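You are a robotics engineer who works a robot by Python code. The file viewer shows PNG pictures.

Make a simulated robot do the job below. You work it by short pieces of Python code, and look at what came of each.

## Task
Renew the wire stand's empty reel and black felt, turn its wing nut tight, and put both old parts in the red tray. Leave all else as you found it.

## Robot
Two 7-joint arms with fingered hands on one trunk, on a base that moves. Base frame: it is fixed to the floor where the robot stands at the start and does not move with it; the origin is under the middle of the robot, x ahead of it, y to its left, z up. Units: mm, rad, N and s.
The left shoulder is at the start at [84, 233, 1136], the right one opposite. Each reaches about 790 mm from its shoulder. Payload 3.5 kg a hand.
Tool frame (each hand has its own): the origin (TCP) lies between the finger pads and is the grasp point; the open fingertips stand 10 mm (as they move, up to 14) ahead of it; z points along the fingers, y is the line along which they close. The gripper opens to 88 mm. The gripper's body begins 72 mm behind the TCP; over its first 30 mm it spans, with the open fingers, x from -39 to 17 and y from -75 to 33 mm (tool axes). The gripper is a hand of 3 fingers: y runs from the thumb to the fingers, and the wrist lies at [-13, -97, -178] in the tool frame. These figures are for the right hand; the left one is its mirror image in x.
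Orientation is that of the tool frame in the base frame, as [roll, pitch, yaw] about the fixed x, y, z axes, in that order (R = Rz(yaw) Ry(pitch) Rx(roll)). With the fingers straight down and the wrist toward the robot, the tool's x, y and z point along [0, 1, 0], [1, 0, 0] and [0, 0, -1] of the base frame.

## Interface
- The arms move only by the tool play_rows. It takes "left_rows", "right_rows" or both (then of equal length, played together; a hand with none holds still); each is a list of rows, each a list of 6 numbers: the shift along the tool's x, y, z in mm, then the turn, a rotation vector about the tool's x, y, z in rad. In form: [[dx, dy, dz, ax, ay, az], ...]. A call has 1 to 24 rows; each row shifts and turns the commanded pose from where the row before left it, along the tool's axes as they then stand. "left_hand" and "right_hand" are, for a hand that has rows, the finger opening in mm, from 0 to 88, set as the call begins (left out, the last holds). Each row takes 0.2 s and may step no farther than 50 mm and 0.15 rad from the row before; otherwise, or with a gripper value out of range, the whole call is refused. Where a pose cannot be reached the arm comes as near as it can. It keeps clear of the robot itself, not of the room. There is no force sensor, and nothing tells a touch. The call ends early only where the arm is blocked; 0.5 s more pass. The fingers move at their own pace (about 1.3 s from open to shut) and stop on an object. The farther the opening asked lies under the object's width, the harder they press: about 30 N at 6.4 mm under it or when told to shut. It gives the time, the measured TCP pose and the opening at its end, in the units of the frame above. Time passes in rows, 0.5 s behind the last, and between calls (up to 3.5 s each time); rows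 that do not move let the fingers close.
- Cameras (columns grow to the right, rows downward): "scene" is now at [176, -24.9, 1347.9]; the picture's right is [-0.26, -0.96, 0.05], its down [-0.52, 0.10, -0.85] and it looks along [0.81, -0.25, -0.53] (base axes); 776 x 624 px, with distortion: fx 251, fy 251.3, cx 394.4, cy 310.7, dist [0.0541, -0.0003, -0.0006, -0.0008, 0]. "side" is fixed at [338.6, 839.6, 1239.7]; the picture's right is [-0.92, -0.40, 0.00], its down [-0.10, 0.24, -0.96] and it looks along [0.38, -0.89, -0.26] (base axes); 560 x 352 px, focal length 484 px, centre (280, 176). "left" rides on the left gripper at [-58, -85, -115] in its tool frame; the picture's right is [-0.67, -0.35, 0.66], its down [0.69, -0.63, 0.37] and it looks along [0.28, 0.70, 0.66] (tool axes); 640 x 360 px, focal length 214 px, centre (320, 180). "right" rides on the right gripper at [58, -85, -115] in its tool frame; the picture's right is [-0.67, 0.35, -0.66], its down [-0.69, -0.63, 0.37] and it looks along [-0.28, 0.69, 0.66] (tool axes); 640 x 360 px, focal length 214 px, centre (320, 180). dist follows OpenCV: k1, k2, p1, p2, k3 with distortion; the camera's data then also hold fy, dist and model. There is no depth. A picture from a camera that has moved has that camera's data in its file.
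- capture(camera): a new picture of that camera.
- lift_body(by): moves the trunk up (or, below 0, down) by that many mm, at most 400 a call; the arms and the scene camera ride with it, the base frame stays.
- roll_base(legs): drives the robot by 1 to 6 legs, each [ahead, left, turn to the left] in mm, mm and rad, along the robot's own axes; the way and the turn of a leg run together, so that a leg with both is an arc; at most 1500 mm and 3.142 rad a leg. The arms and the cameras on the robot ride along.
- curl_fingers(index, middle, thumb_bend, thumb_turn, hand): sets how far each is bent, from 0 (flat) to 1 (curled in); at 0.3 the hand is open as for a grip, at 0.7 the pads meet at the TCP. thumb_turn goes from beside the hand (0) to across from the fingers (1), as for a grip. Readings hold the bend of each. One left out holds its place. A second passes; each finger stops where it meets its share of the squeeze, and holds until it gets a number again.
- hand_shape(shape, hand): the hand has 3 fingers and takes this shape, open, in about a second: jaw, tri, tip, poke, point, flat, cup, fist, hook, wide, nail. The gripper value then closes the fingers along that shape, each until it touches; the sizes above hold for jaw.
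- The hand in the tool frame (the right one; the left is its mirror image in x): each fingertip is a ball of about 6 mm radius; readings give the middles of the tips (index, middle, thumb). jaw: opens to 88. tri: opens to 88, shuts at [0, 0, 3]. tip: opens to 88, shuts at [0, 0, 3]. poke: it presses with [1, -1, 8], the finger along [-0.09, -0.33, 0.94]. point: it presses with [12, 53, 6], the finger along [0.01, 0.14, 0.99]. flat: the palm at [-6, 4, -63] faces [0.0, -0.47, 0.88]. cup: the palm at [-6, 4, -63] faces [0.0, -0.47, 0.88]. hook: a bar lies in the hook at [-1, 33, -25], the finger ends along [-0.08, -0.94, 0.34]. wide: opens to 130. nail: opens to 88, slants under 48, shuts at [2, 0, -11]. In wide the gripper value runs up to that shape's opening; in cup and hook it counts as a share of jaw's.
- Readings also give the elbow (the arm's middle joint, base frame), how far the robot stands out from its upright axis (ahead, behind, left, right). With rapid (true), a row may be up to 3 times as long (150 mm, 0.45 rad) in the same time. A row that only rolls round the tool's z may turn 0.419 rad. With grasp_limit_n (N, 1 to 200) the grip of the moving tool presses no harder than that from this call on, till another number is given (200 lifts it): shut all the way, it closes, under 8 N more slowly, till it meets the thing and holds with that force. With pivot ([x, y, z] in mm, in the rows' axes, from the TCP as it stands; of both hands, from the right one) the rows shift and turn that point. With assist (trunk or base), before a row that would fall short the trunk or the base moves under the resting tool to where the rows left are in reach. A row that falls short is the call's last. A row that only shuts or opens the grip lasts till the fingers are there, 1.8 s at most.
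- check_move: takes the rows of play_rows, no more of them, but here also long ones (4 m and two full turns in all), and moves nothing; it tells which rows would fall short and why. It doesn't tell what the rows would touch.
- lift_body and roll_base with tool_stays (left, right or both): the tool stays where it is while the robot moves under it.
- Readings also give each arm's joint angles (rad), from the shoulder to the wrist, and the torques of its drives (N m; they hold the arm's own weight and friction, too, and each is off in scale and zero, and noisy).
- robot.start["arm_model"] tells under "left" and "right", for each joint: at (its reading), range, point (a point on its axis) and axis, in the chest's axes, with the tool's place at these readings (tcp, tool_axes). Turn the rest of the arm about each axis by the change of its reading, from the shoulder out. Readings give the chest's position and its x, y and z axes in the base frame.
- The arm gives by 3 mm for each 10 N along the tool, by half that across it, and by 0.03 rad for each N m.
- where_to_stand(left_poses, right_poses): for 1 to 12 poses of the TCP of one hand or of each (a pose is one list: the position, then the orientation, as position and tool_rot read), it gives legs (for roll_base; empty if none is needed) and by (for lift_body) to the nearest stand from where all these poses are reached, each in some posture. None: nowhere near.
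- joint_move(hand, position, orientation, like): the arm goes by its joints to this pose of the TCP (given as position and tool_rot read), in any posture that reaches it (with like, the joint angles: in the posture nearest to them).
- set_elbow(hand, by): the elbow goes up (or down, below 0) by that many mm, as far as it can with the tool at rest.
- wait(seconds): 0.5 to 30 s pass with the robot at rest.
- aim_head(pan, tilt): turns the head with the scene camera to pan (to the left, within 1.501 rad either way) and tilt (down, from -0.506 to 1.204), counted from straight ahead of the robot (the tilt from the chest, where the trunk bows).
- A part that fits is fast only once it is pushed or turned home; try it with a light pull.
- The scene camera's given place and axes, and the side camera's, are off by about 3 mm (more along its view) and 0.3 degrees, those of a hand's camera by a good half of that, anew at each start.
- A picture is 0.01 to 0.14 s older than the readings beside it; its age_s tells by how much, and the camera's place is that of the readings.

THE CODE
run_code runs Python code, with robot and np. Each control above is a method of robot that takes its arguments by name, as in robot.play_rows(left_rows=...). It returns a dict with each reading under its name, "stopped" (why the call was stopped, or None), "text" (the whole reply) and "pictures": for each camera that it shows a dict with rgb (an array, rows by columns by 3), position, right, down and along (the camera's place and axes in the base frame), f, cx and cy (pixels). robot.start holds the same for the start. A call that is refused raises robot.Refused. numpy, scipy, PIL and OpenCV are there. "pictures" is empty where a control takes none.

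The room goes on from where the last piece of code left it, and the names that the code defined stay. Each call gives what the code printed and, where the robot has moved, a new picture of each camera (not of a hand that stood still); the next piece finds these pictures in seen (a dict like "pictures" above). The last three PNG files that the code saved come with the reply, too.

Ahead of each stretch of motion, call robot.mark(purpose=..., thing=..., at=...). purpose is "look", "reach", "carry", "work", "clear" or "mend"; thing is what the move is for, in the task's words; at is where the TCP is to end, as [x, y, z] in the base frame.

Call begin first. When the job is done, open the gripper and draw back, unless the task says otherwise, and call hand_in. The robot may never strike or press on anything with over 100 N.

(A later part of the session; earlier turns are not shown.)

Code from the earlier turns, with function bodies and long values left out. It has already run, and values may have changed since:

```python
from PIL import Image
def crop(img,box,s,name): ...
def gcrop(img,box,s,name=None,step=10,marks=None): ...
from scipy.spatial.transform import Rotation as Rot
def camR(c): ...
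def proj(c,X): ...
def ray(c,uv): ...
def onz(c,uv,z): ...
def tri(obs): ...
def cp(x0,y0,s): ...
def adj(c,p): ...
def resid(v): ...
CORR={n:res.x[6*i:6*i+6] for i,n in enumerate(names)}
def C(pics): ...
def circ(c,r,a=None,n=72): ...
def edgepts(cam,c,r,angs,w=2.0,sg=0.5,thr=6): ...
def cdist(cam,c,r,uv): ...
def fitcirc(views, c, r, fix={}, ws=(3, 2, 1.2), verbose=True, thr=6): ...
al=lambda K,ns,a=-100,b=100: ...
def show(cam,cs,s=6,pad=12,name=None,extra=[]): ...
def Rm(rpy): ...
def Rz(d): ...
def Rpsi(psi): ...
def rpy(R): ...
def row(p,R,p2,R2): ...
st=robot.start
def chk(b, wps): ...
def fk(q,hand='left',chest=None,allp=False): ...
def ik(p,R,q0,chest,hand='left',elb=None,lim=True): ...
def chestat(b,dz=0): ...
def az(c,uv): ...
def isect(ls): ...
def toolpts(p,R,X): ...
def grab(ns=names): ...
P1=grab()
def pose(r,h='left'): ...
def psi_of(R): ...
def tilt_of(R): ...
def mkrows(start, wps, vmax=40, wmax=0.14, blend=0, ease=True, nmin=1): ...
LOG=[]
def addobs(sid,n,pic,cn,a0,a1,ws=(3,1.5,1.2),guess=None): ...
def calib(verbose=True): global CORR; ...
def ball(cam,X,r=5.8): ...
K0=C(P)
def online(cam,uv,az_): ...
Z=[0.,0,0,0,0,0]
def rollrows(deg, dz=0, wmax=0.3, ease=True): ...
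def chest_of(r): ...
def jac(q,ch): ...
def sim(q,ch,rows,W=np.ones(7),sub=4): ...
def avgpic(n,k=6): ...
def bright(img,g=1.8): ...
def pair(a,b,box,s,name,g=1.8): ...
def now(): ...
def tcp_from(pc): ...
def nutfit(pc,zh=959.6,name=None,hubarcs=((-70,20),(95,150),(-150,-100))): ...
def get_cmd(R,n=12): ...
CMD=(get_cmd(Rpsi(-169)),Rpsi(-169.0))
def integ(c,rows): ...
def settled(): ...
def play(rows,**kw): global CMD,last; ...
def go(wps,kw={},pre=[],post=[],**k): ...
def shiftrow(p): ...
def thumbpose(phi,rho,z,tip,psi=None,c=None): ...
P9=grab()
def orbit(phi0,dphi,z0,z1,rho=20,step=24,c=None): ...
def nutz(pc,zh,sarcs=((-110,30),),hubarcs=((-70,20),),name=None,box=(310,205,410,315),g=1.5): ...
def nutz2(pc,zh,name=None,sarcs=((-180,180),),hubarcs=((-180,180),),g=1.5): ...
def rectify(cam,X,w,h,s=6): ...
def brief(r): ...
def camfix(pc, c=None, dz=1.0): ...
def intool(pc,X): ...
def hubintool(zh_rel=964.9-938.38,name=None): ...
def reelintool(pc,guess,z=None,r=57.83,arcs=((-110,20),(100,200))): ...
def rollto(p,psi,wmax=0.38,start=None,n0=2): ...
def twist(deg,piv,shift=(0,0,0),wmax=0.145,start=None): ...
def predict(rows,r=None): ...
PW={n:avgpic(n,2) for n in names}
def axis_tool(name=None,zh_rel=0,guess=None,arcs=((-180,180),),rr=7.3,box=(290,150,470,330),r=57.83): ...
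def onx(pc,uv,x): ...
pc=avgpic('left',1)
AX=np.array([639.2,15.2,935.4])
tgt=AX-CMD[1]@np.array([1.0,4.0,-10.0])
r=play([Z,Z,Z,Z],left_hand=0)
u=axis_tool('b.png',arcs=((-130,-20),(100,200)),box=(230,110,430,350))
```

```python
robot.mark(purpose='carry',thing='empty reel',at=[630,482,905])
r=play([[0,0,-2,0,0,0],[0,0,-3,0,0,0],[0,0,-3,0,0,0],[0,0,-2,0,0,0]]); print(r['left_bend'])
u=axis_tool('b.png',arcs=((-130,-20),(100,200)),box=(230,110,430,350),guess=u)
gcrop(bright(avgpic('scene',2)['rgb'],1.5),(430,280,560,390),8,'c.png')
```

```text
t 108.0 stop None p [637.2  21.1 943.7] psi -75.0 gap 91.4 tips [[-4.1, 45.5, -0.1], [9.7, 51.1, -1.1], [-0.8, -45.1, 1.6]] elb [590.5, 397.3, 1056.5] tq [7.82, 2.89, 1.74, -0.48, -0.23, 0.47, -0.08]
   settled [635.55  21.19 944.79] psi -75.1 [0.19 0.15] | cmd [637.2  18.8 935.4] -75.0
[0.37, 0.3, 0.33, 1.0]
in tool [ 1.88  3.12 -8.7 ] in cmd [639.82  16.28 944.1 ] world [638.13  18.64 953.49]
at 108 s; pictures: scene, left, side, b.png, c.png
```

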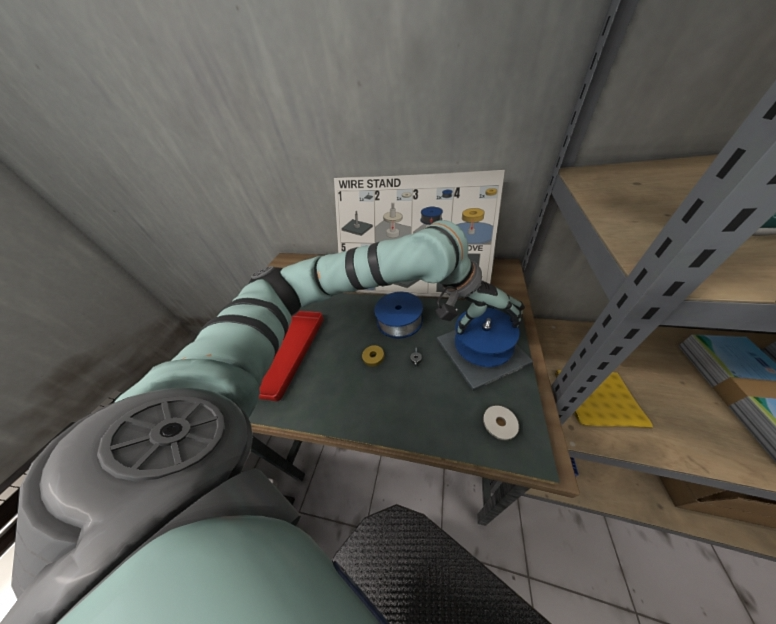

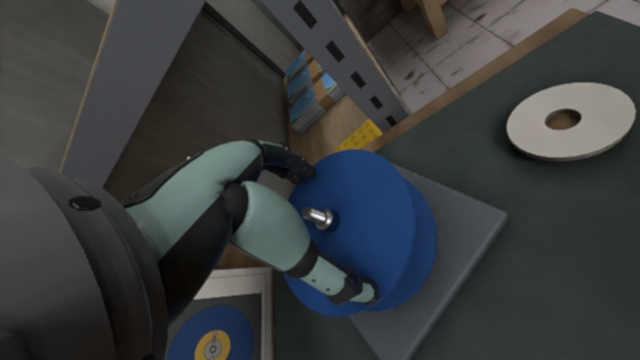

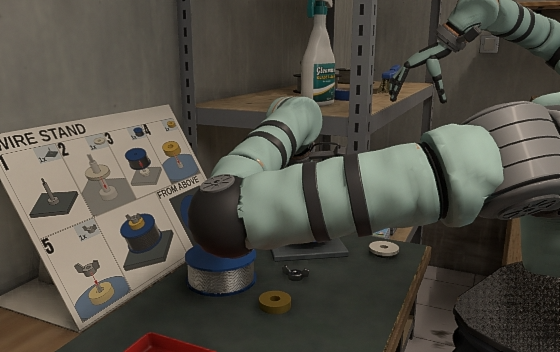

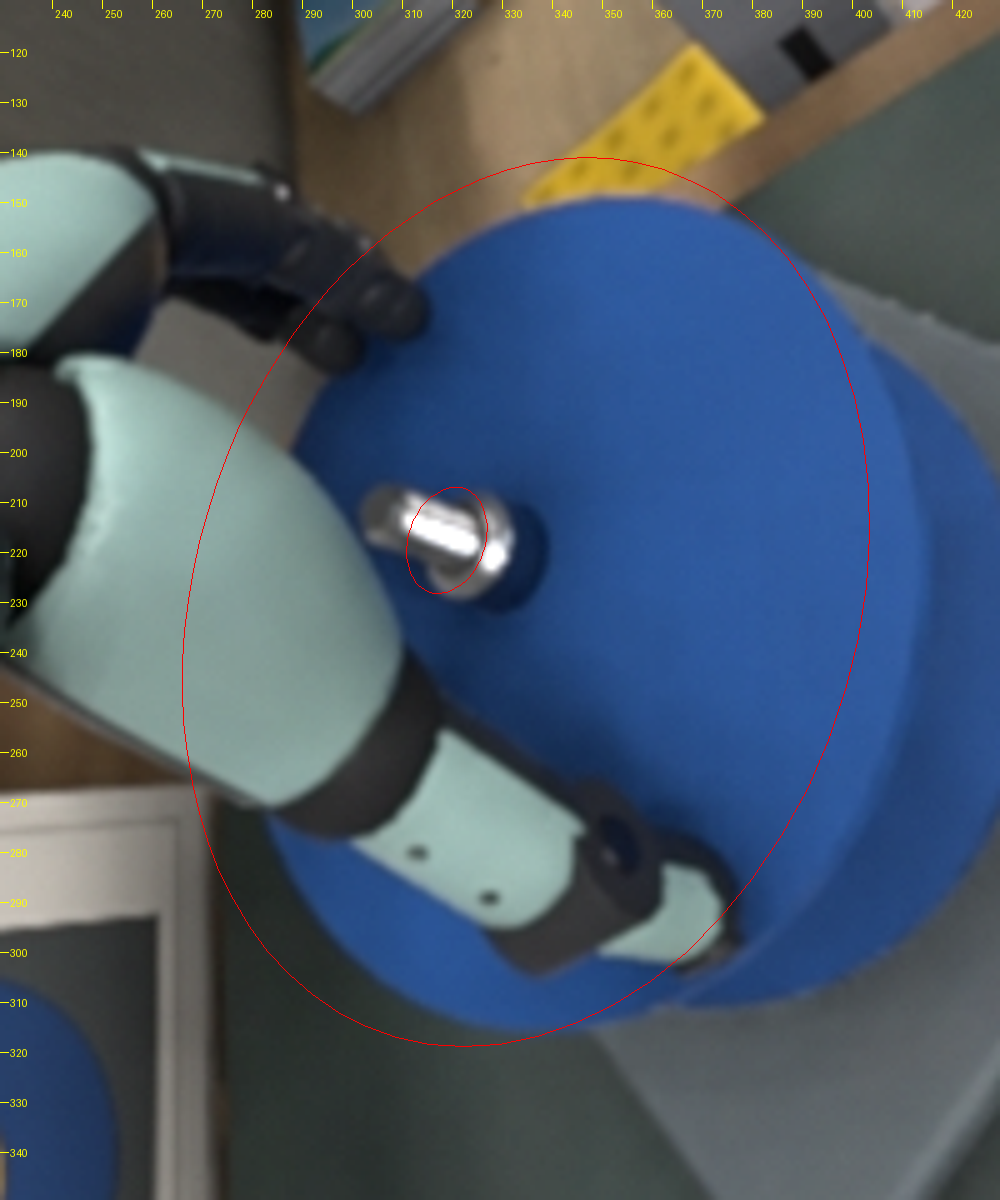

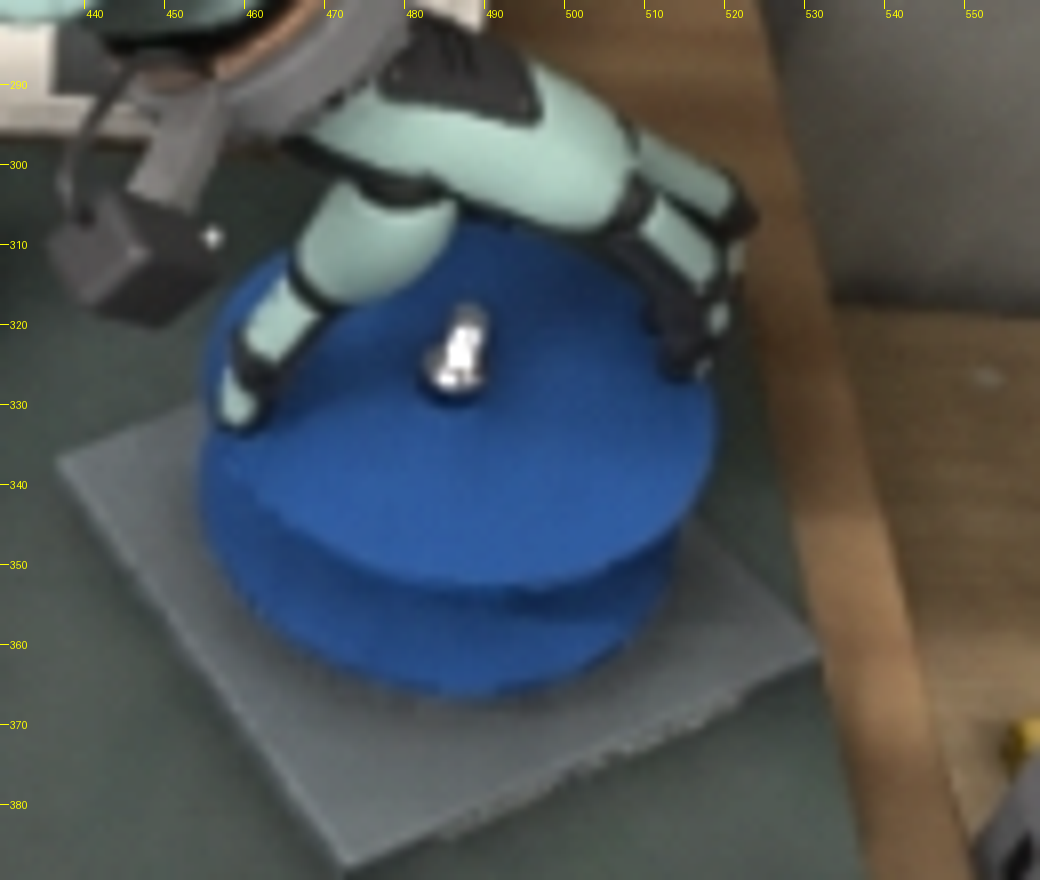

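```python
KW=C(PW); pw=np.array([638.3,15.2,987.7]); Rw=Rpsi(-75.1)
a_=cp(420,240,7); b_=cp(80,0,5)
for nm,s1,s2_ in (('MCP',(680,310),(688,190)),('PIP',(785,370),(770,355)),('DIP',(808,415),(783,422)),('tip',(806,443),(782,452)),('thIP',(287,467),(312,55)),('thTip',(245,500),(262,55)),('thMP',(352,392),(400,35))):
    X,e=tri([(KW['scene'],a_(*s1)),(KW['right'],b_(*s2_))]); print(nm,(X-pw)@Rw,e)
# jaw 88 from the side camera at the start
pl0,Rl0=pose(st); e_=cp(340,0,6)
def onplane(cam,uv,p,R,x):
    o=(cam['position']-p)@R;d=ray(cam,uv)@R;return o+(x-o[0])/d[0]*d
for nm,q,x in (('midMCP',(265,335),12),('midPIP',(128,490),12),('midDIP',(115,603),12),('midTip',(148,662),9),('thMP',(578,450),5),('thIP',(603,590),5),('thTip',(632,675),0)):
    print(nm,onplane(K0['side'],e_(*q),pl0,Rl0,x))
```

```text
MCP [-12.18  23.88 -68.4 ] [ 0.02 -0.47 -0.28  0.24]
PIP [ -9.69  55.41 -42.3 ] [ 0.01 -0.35 -0.22  0.2 ]
DIP [ -8.6   66.24 -24.98] [ 0.01 -0.4  -0.25  0.24]
tip [ -6.85  69.92 -13.61] [ 0.01 -0.54 -0.33  0.33]
thIP [ -4.05 -57.87 -23.94] [-0.01  0.6   0.29 -0.3 ]
thTip [ -4.3  -67.69 -14.48] [-0.01  0.54  0.25 -0.27]
thMP [ -0.55 -42.88 -42.67] [-0.03  0.83  0.42 -0.4 ]
midMCP [ 12.    28.29 -66.61]
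midPIP [ 12.    55.61 -34.12]
midDIP [ 12.    57.32 -10.03]
midTip [ 9.   50.17  2.69]
thMP [  5.   -35.11 -44.55]
thIP [  5.   -42.38 -16.64]
thTip [  0.   -49.17   1.01]
at 108 s; pictures: none, as the robot has not moved
```

```python
def wrench(rr,t0):
    q=np.array(rr['left_joint angles']);J=jac(q,chest_of(rr));J[:3]/=1000
    d=np.array(rr['left_joint torques'])-np.array(t0); sg=np.array([.5,.5,.35,.35,.1,.08,.04])
    A=np.vstack([J.T/sg[:,None],np.diag([.02,.02,.02,2,2,2])]); w=np.linalg.lstsq(A,np.r_[d/sg,np.zeros(6)],rcond=None)[0]
    R=pose(rr)[1]; return R.T@w[:3],R.T@w[3:]
free=np.mean([L_['left_joint torques'] for L_ in LOG if L_['clock'] in (99.2,99.6,104.7)],0); print(free)
for L_ in LOG[-8:]:
    f,m=wrench(L_,free); print(L_['clock'],'hand pushes (tool)',f,m,L_['left_finger_gap'])
```

```text
[12.78  6.07  6.06  0.76  0.02  0.15  0.  ]
99.2 hand pushes (tool) [-0.55  1.02 -0.16] [ 0.22  0.13 -0.09] 129.9
99.6 hand pushes (tool) [0.11 0.48 0.39] [-0.02 -0.04  0.04] 129.9
100.7 hand pushes (tool) [ 0.36  0.   -0.26] [ 0.43 -0.08  0.06] 119.9
101.7 hand pushes (tool) [ 0.21 -1.94 -1.9 ] [ 0.45 -0.12  0.08] 109.6
102.8 hand pushes (tool) [  0.74 -10.51  -6.07] [-0.11 -0.13  0.06] 108.6
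104.7 hand pushes (tool) [ 0.44 -1.51 -0.22] [-0.2  -0.09  0.05] 129.6
106.7 hand pushes (tool) [0.63 1.5  7.42] [ 0.13 -0.17  0.14] 116.0
108.0 hand pushes (tool) [ 0.3  10.   15.88] [-0.35 -0.13  0.16] 91.4
at 108 s; pictures: none, as the robot has not moved
```

```python
robot.mark(purpose='mend',thing='empty reel',at=[637,19,917.5])
AX=np.array([639.3,15.2,935.6])
tgt=AX-CMD[1]@np.array([1.0,4.8,-18.0])
r=go([(tgt,CMD[1])],pre=[Z],kw=dict(left_hand=130,grasp_limit_n=200),vmax=6); print(r['left_bend'],wrench(r,free)[0])
u=axis_tool('a.png',arcs=((-130,-20),(100,200)),box=(230,110,430,350))
gcrop(bright(avgpic('scene',2)['rgb'],1.5),(430,280,560,390),8,'c.png')
```

```text
5 rows
t 109.9 stop None p [637.3  20.7 919.4] psi -75.2 gap 130.2 tips [[-5.0, 70.9, -11.8], [10.0, 70.6, -11.0], [-0.2, -70.6, -13.2]] elb [585.5, 398.3, 1040.3] tq [12.54, 5.87, 5.31, 0.22, 0.08, 0.11, 0.04]
   settled [637.54  21.76 920.37] psi -75.1 [ 0.06 -0.25] | cmd [637.09  19.58 917.6 ] -75.0
[0.13, 0.15, 0.0, 1.0] [0.66 1.72 1.71]
in tool [  0.38   4.89 -17.24] in cmd [638.72  14.95 934.84] world [639.14  17.2  937.64]
at 110 s; pictures: scene, left, side, a.png, c.png
```

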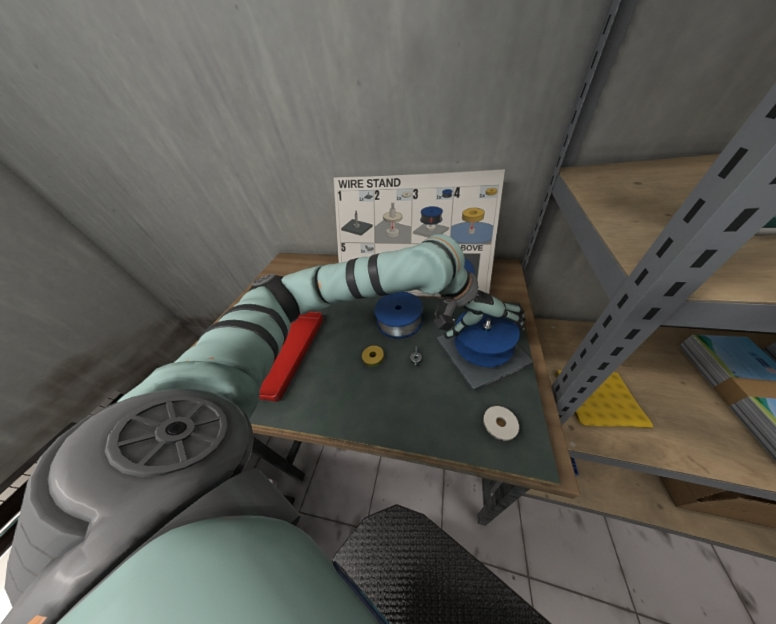

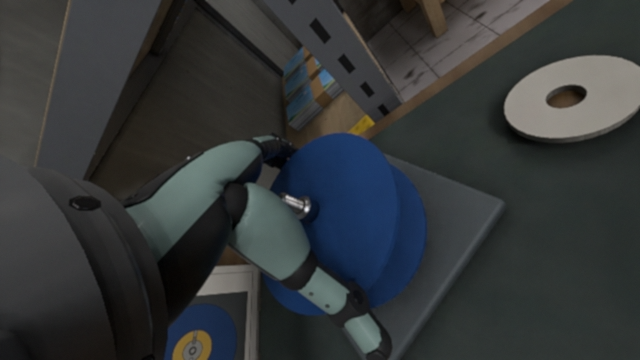

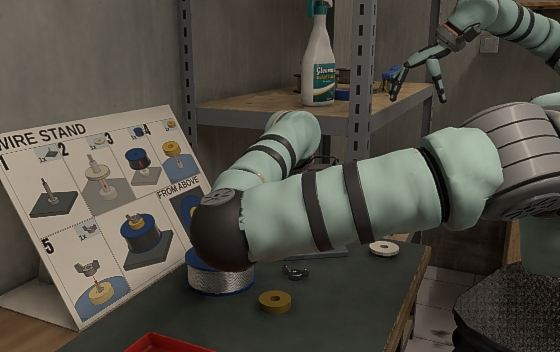

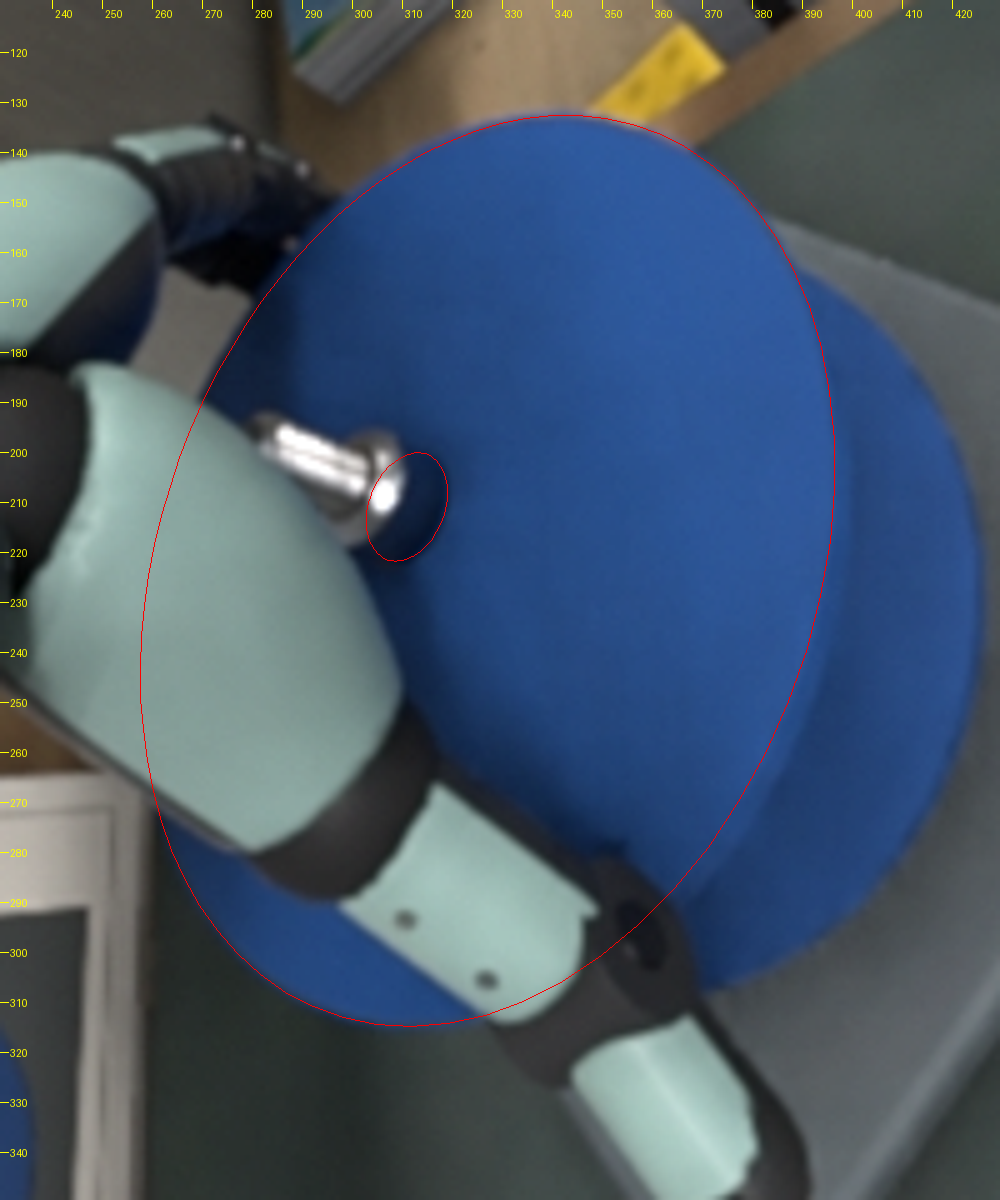

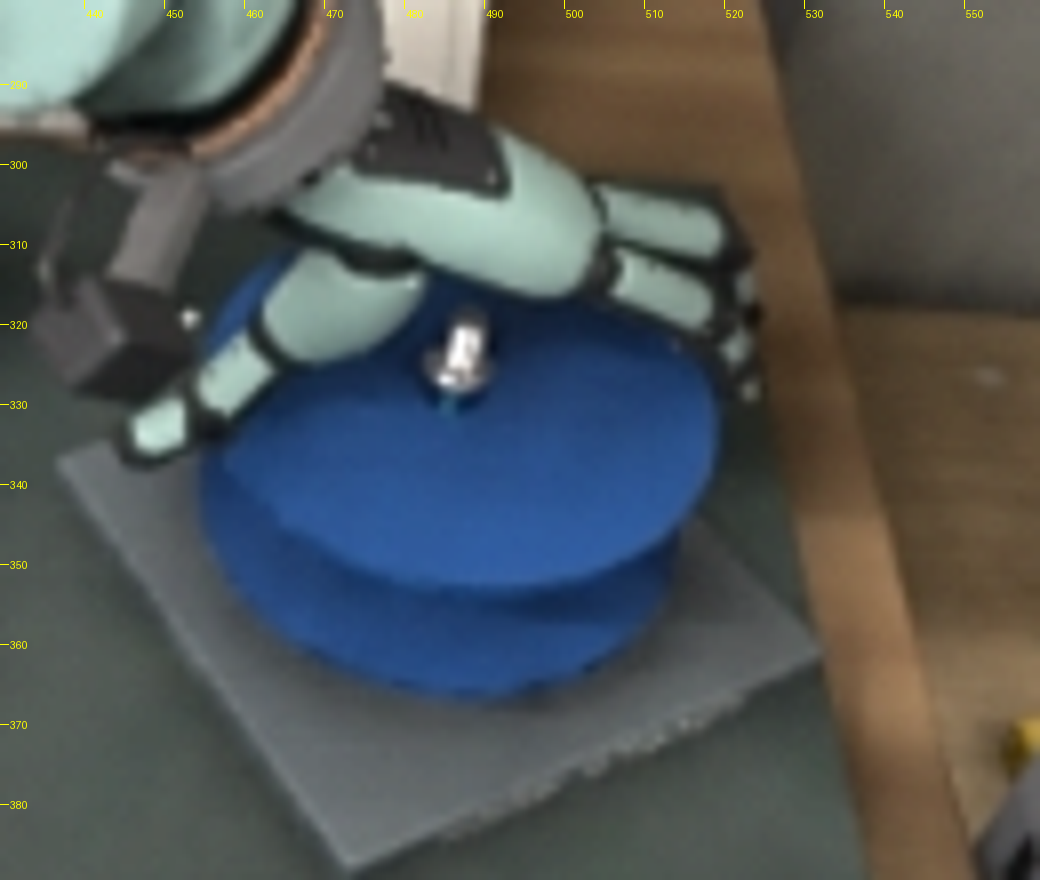

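```python
r=play([[-0.4,0,1.5,0,0,0]]+[Z]*6,left_hand=0,grasp_limit_n=20); print(r['left_bend'],wrench(r,free))
u=axis_tool('a.png',arcs=((-130,-20),(100,200)),box=(230,110,430,350))
gcrop(bright(avgpic('scene',2)['rgb'],1.5),(430,280,560,390),8,'b.png')
gcrop(bright(avgpic('right',2)['rgb'],1.5),(100,10,270,140),6,'c.png')
```

```text
t 111.4 stop None p [637.5  18.9 920.4] psi -75.1 gap 122.1 tips [[-5.3, 66.7, -10.2], [10.1, 60.8, -3.9], [-0.6, -68.3, -9.8]] elb [585.7, 396.5, 1039.7] tq [11.09, 5.77, 4.42, 0.27, 0.08, -0.19, -0.02]
   settled [635.7   18.95 919.42] psi -75.1 [ 0.21 -0.28] | cmd [636.71  19.47 916.1 ] -75.0
[0.17, 0.23, 0.0, 1.0] (array([0.06, 0.64, 4.29]), array([ 0.13, -0.02,  0.01]))
in tool [  0.9    4.1  -17.75] in cmd [638.64  15.75 933.85] world [637.56  15.31 937.19]
at 111 s; pictures: scene, left, side, a.png, b.png, c.png
```

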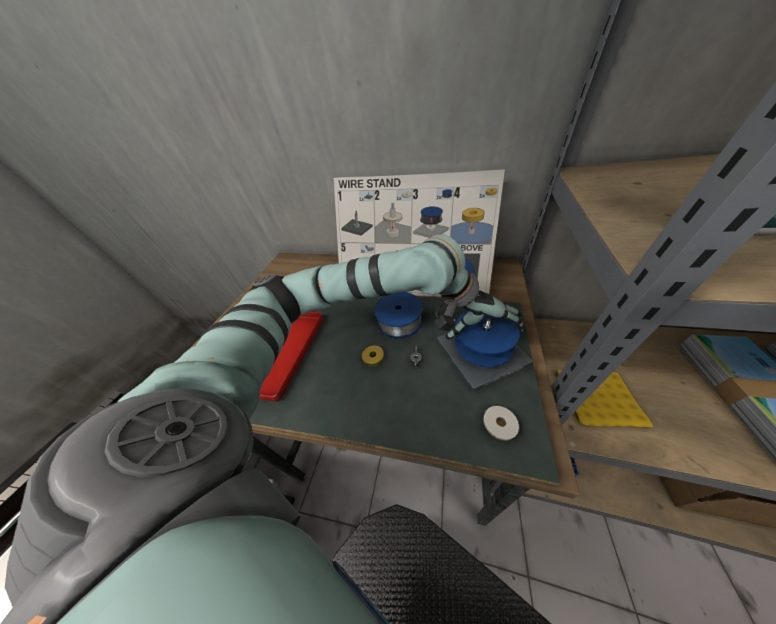

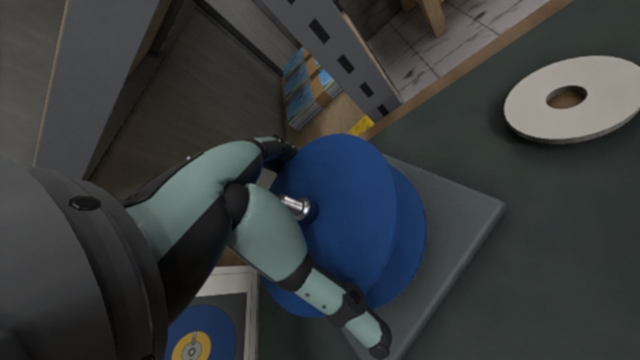

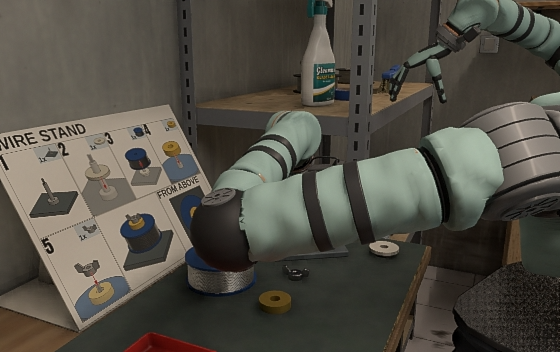

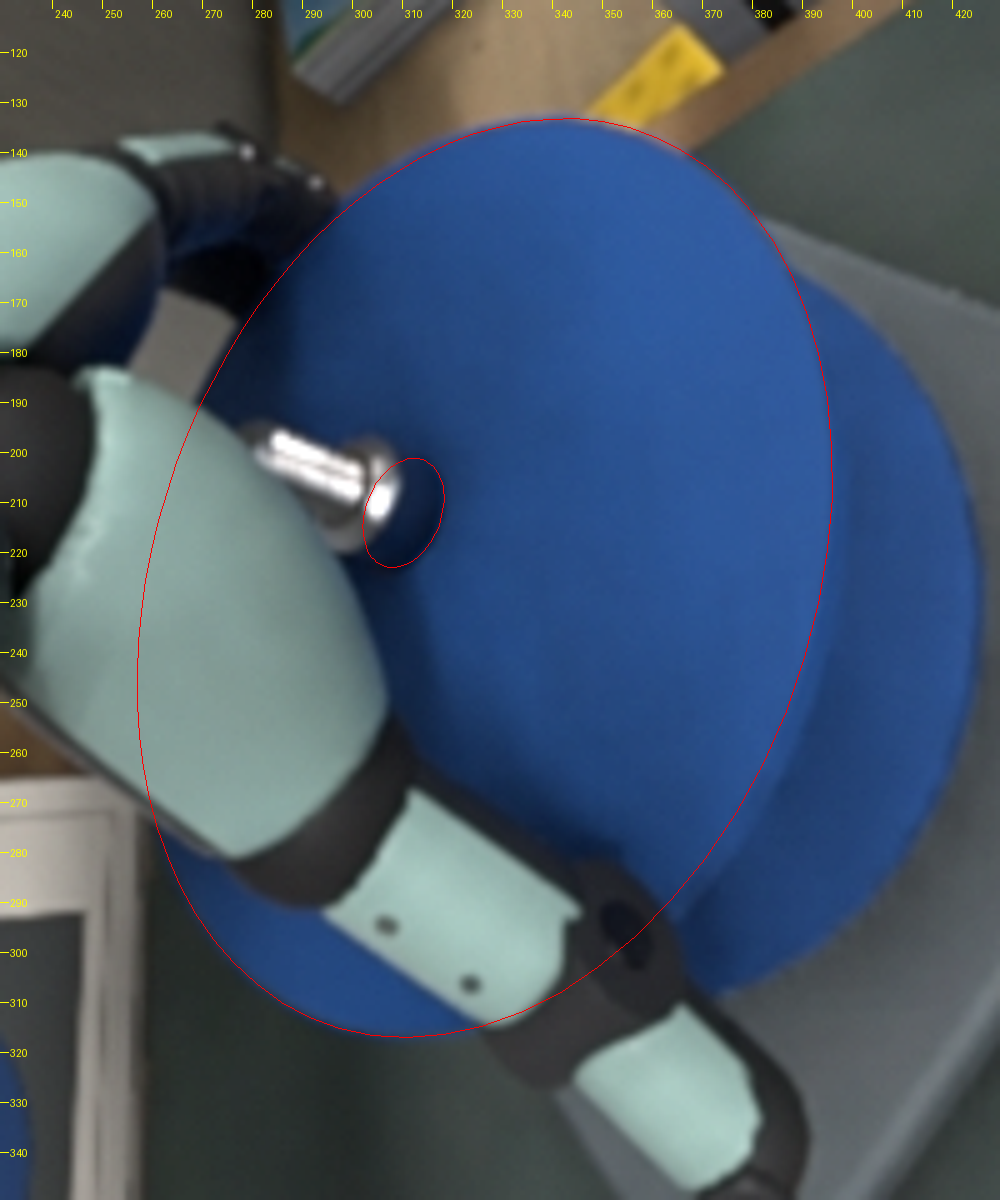

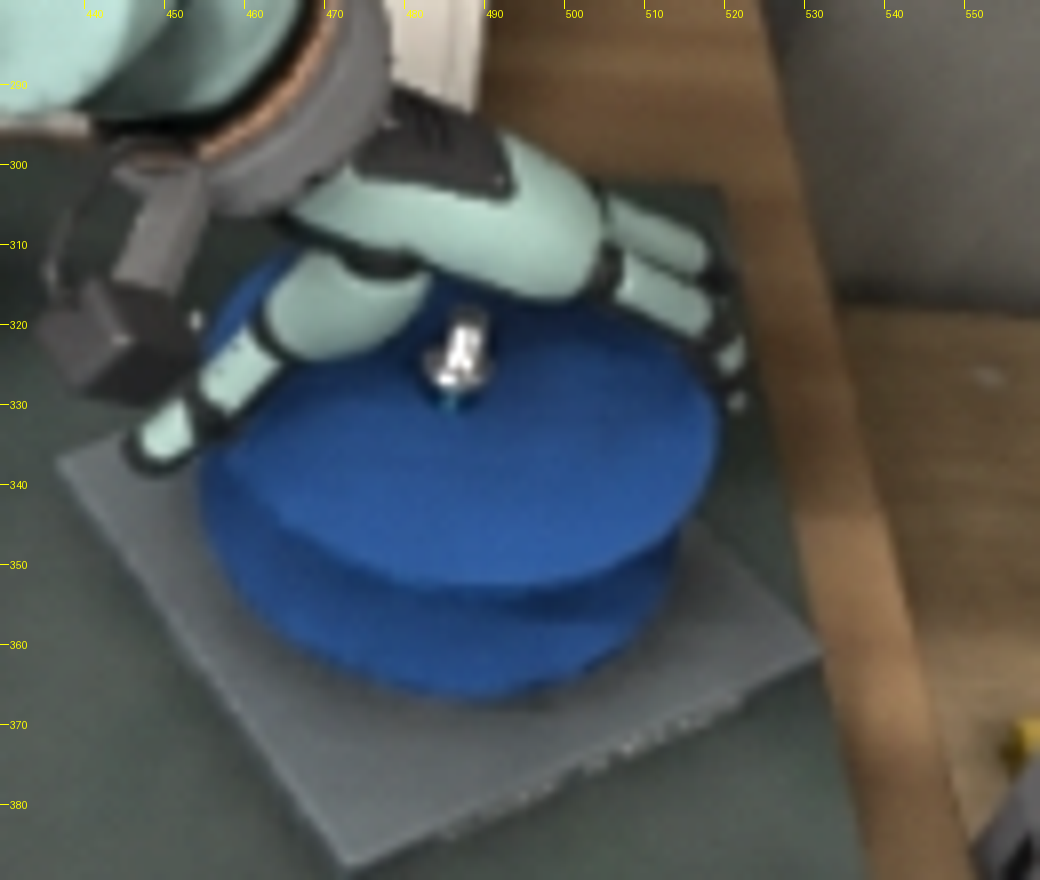

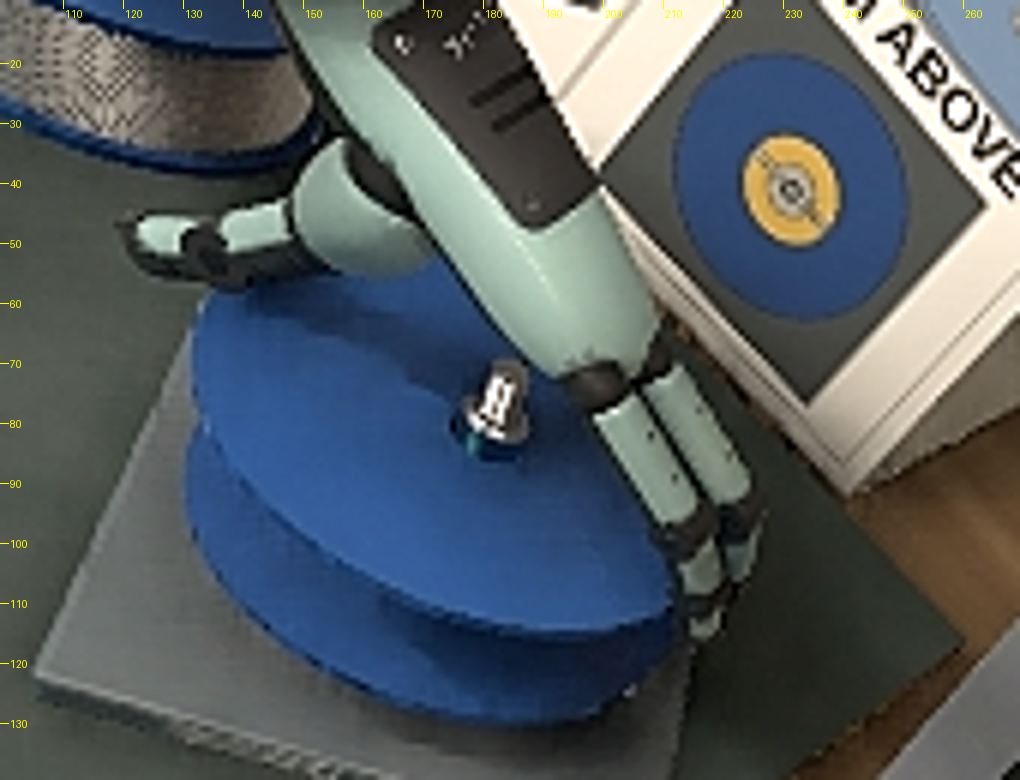

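```python
def rock(th,piv,n=3,shift=(0,0,0),axis=(1,0,0)):
    piv=np.array(piv,float);c=CMD;A=c[0]+c[1]@piv;rows=[];cur=c
    for i in range(1,n+1):
        Rn=c[1]@Rot.from_rotvec(np.array(axis,float)*th*i/n).as_matrix();q=A+np.array(shift)*i/n-Rn@piv;rows.append([float(x) for x in row(cur[0],cur[1],q,Rn)]);cur=(q,Rn)
    return rows
r=play(rock(0.055,[0,62,-17])+[Z]*3,left_hand=0,grasp_limit_n=200); print(r['left_bend'],wrench(r,free))
def reelpic(name='a.png',guess=None): return axis_tool(name,arcs=((-130,-20),(100,200)),box=(230,110,430,350),guess=guess)
u=reelpic()
gcrop(bright(avgpic('scene',2)['rgb'],1.5),(430,280,560,390),8,'b.png')
```

```text
t 112.7 stop None p [637.2  19.3 921.1] psi -75.1 gap 121.5 tips [[-5.4, 65.8, -9.8], [8.7, 59.8, -3.6], [0.4, -65.4, -9.6]] elb [590.3, 386.7, 1050.3] tq [11.82, 6.41, 5.0, 0.52, 0.3, -0.26, -0.03]
   settled [636.3   19.3  922.07] psi -75.2 [-0.73  2.61] | cmd [636.49  20.29 919.53] -75.0
[0.18, 0.23, 0.0, 1.0] (array([ 0.19, -1.68,  1.5 ]), array([ 0.23, -0.13,  0.1 ]))
in tool [  1.73   3.14 -15.33] in cmd [639.18  16.89 934.67] world [638.96  16.01 937.24]
at 113 s; pictures: scene, side, a.png, b.png
```

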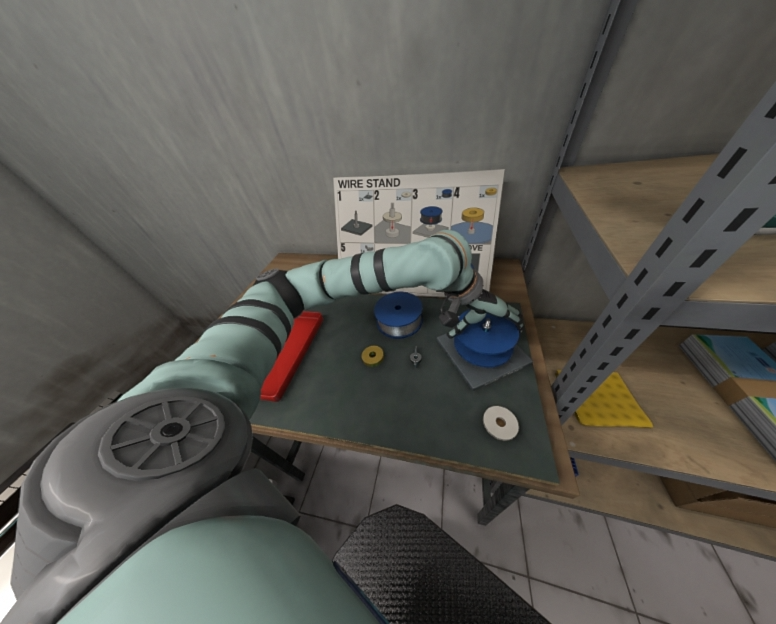

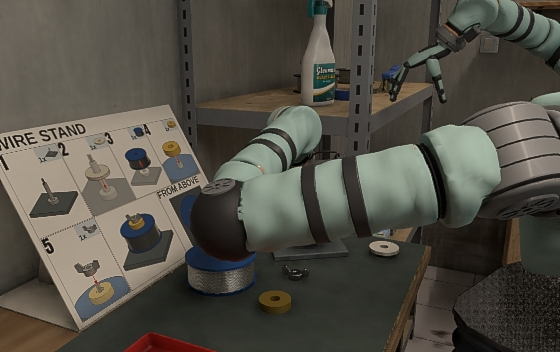

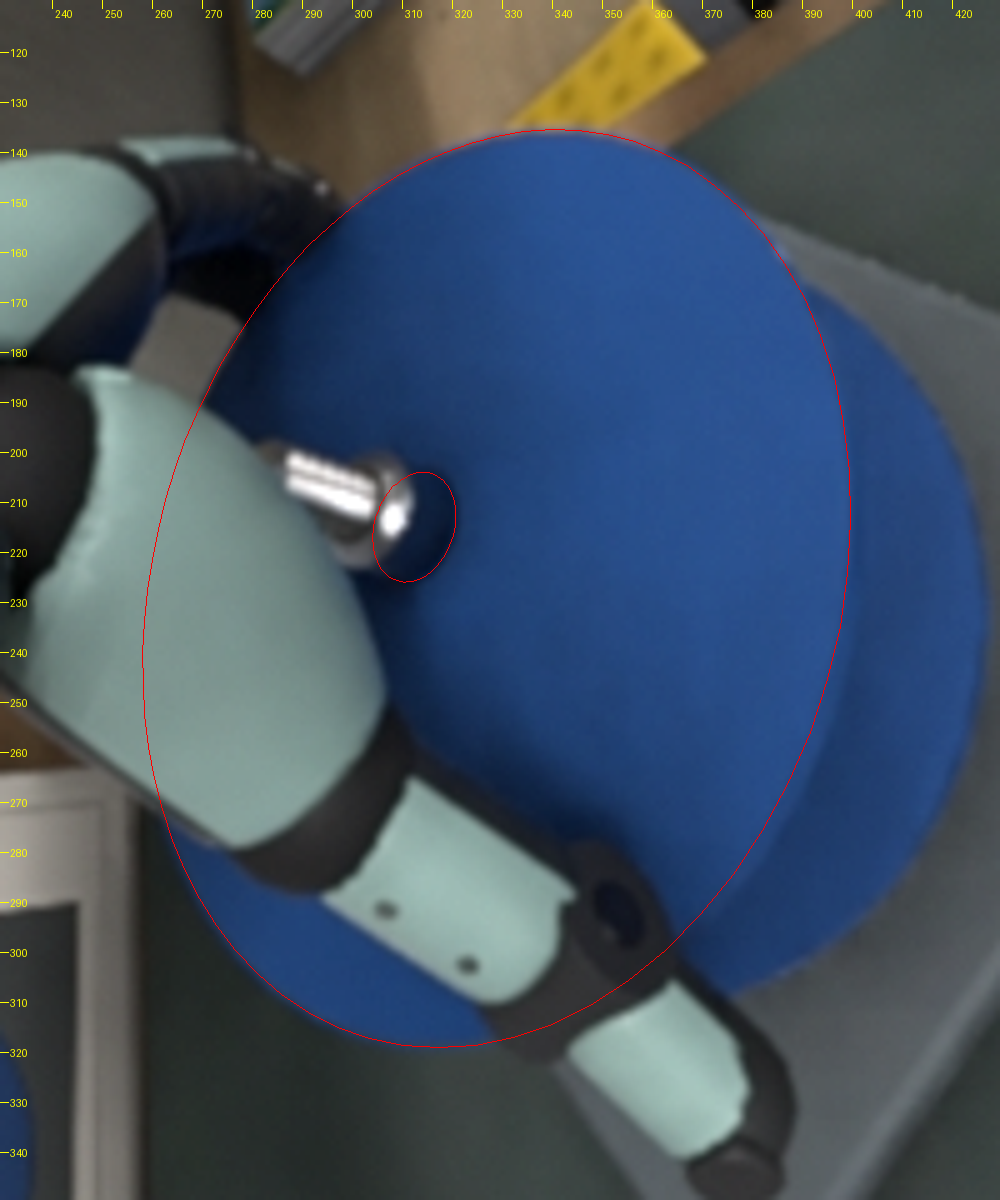

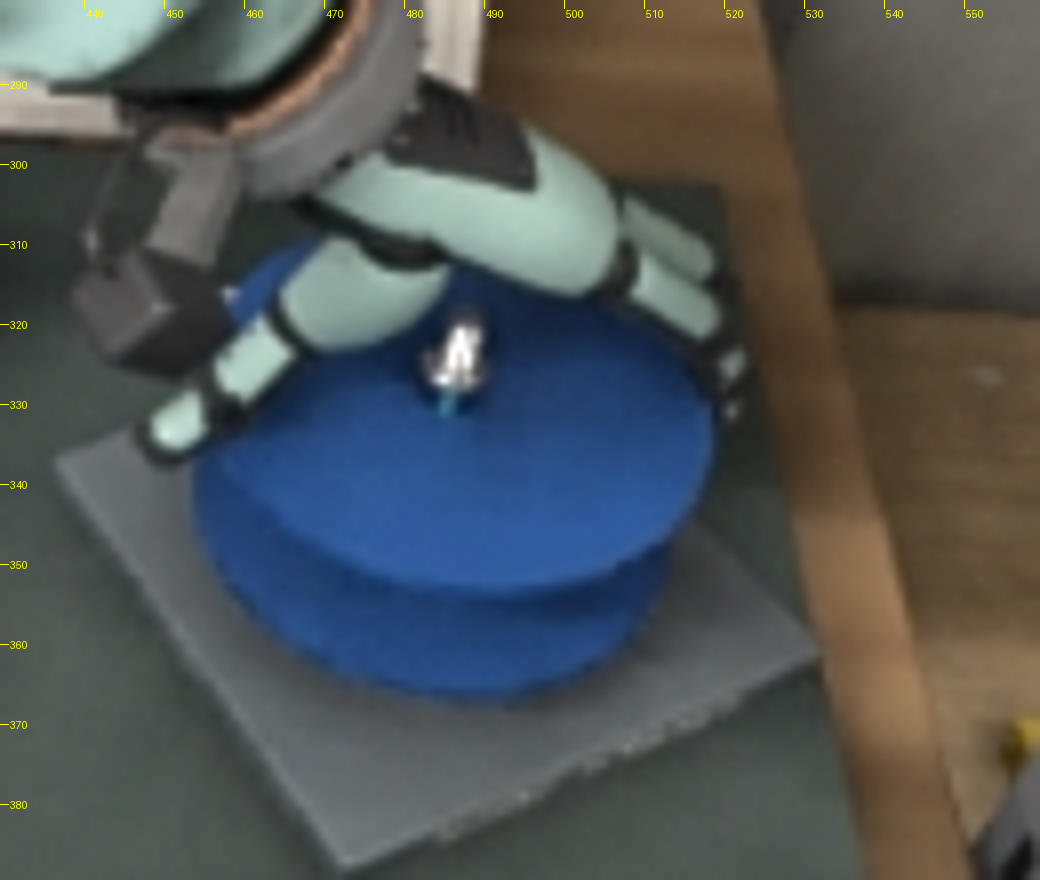

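```python
pl=avgpic('left',3);pr=avgpic('right',4);ps=avgpic('side',4);pc=avgpic('scene',4)
Image.fromarray(bright(pl['rgb'],1.4)).resize((1280,720),Image.BICUBIC).save('a.png')
cam=adj(pr,CORR['right']);u=proj(cam,np.array([[638,15,925.]]))[0];print(u)
gcrop(bright(pr['rgb'],1.4),(int(u[0])-70,int(u[1])-70,int(u[0])+70,int(u[1])+60),7,'b.png')
cam=adj(ps,CORR['side']);u=proj(cam,np.array([[638,15,925.]]))[0];print(u)
gcrop(bright(ps['rgb'],1.3),(int(u[0])-80,int(u[1])-70,int(u[0])+80,int(u[1])+60),6,'c.png')
```

```text
178.11979846075428
Traceback (most recent call last):
  File "code71", line 5, in <module>
    gcrop(bright(pr['rgb'],1.4),(int(u[0])-70,int(u[1])-70,int(u[0])+70,int(u[1])+60),7,'b.png')
                                     ~^^^
IndexError: invalid index to scalar variable.
at 113 s; pictures: a.png
```

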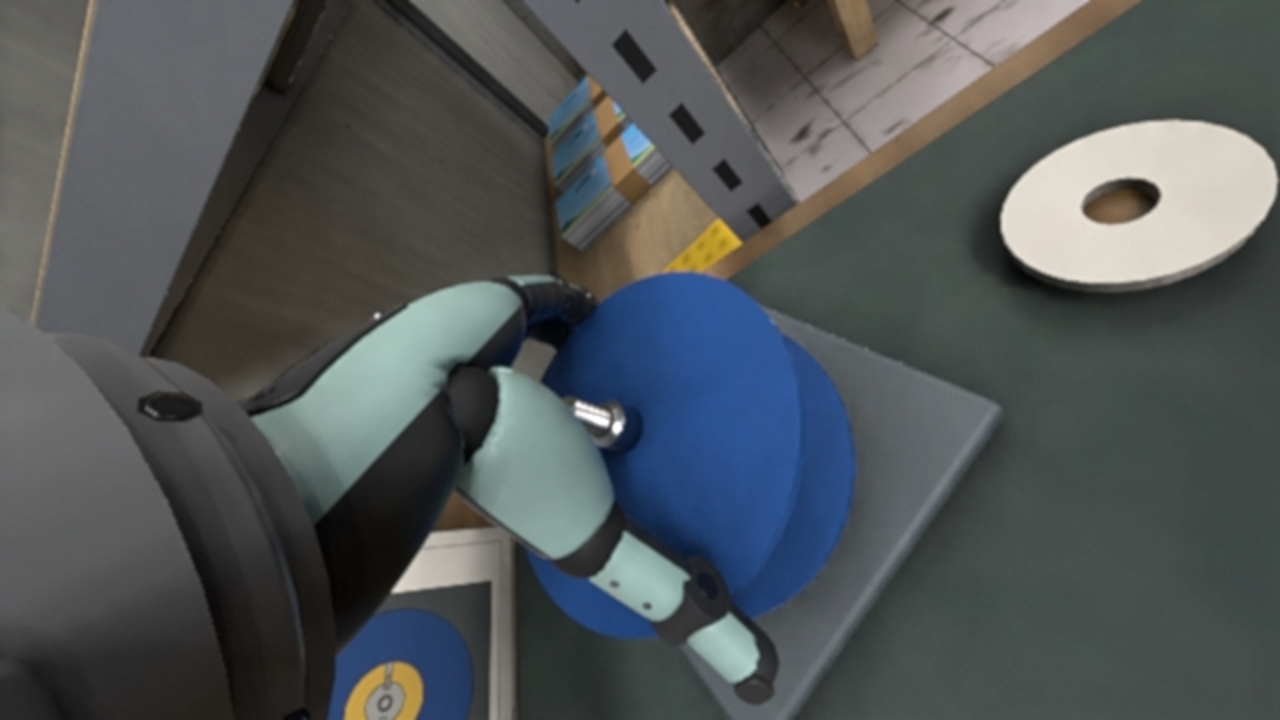

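```python
cam=adj(pr,CORR['right']);u=proj(cam,np.array([638,15,925.]));print(u)
gcrop(bright(pr['rgb'],1.4),(int(u[0])-70,int(u[1])-70,int(u[0])+70,int(u[1])+60),7,'b.png')
cam=adj(ps,CORR['side']);u=proj(cam,np.array([638,15,925.]));print(u)
gcrop(bright(ps['rgb'],1.3),(int(u[0])-80,int(u[1])-70,int(u[0])+80,int(u[1])+60),6,'c.png')
cam=adj(pc,CORR['scene']);u=proj(cam,np.array([638,15,925.]));print(u)
gcrop(bright(pc['rgb'],1.3),(int(u[0])-60,int(u[1])-50,int(u[0])+60,int(u[1])+50),8,'a.png')
```

```text
[178.12  88.5 ]
[304.26 213.62]
[485.31 332.58]
at 113 s; pictures: b.png, c.png, a.png
```

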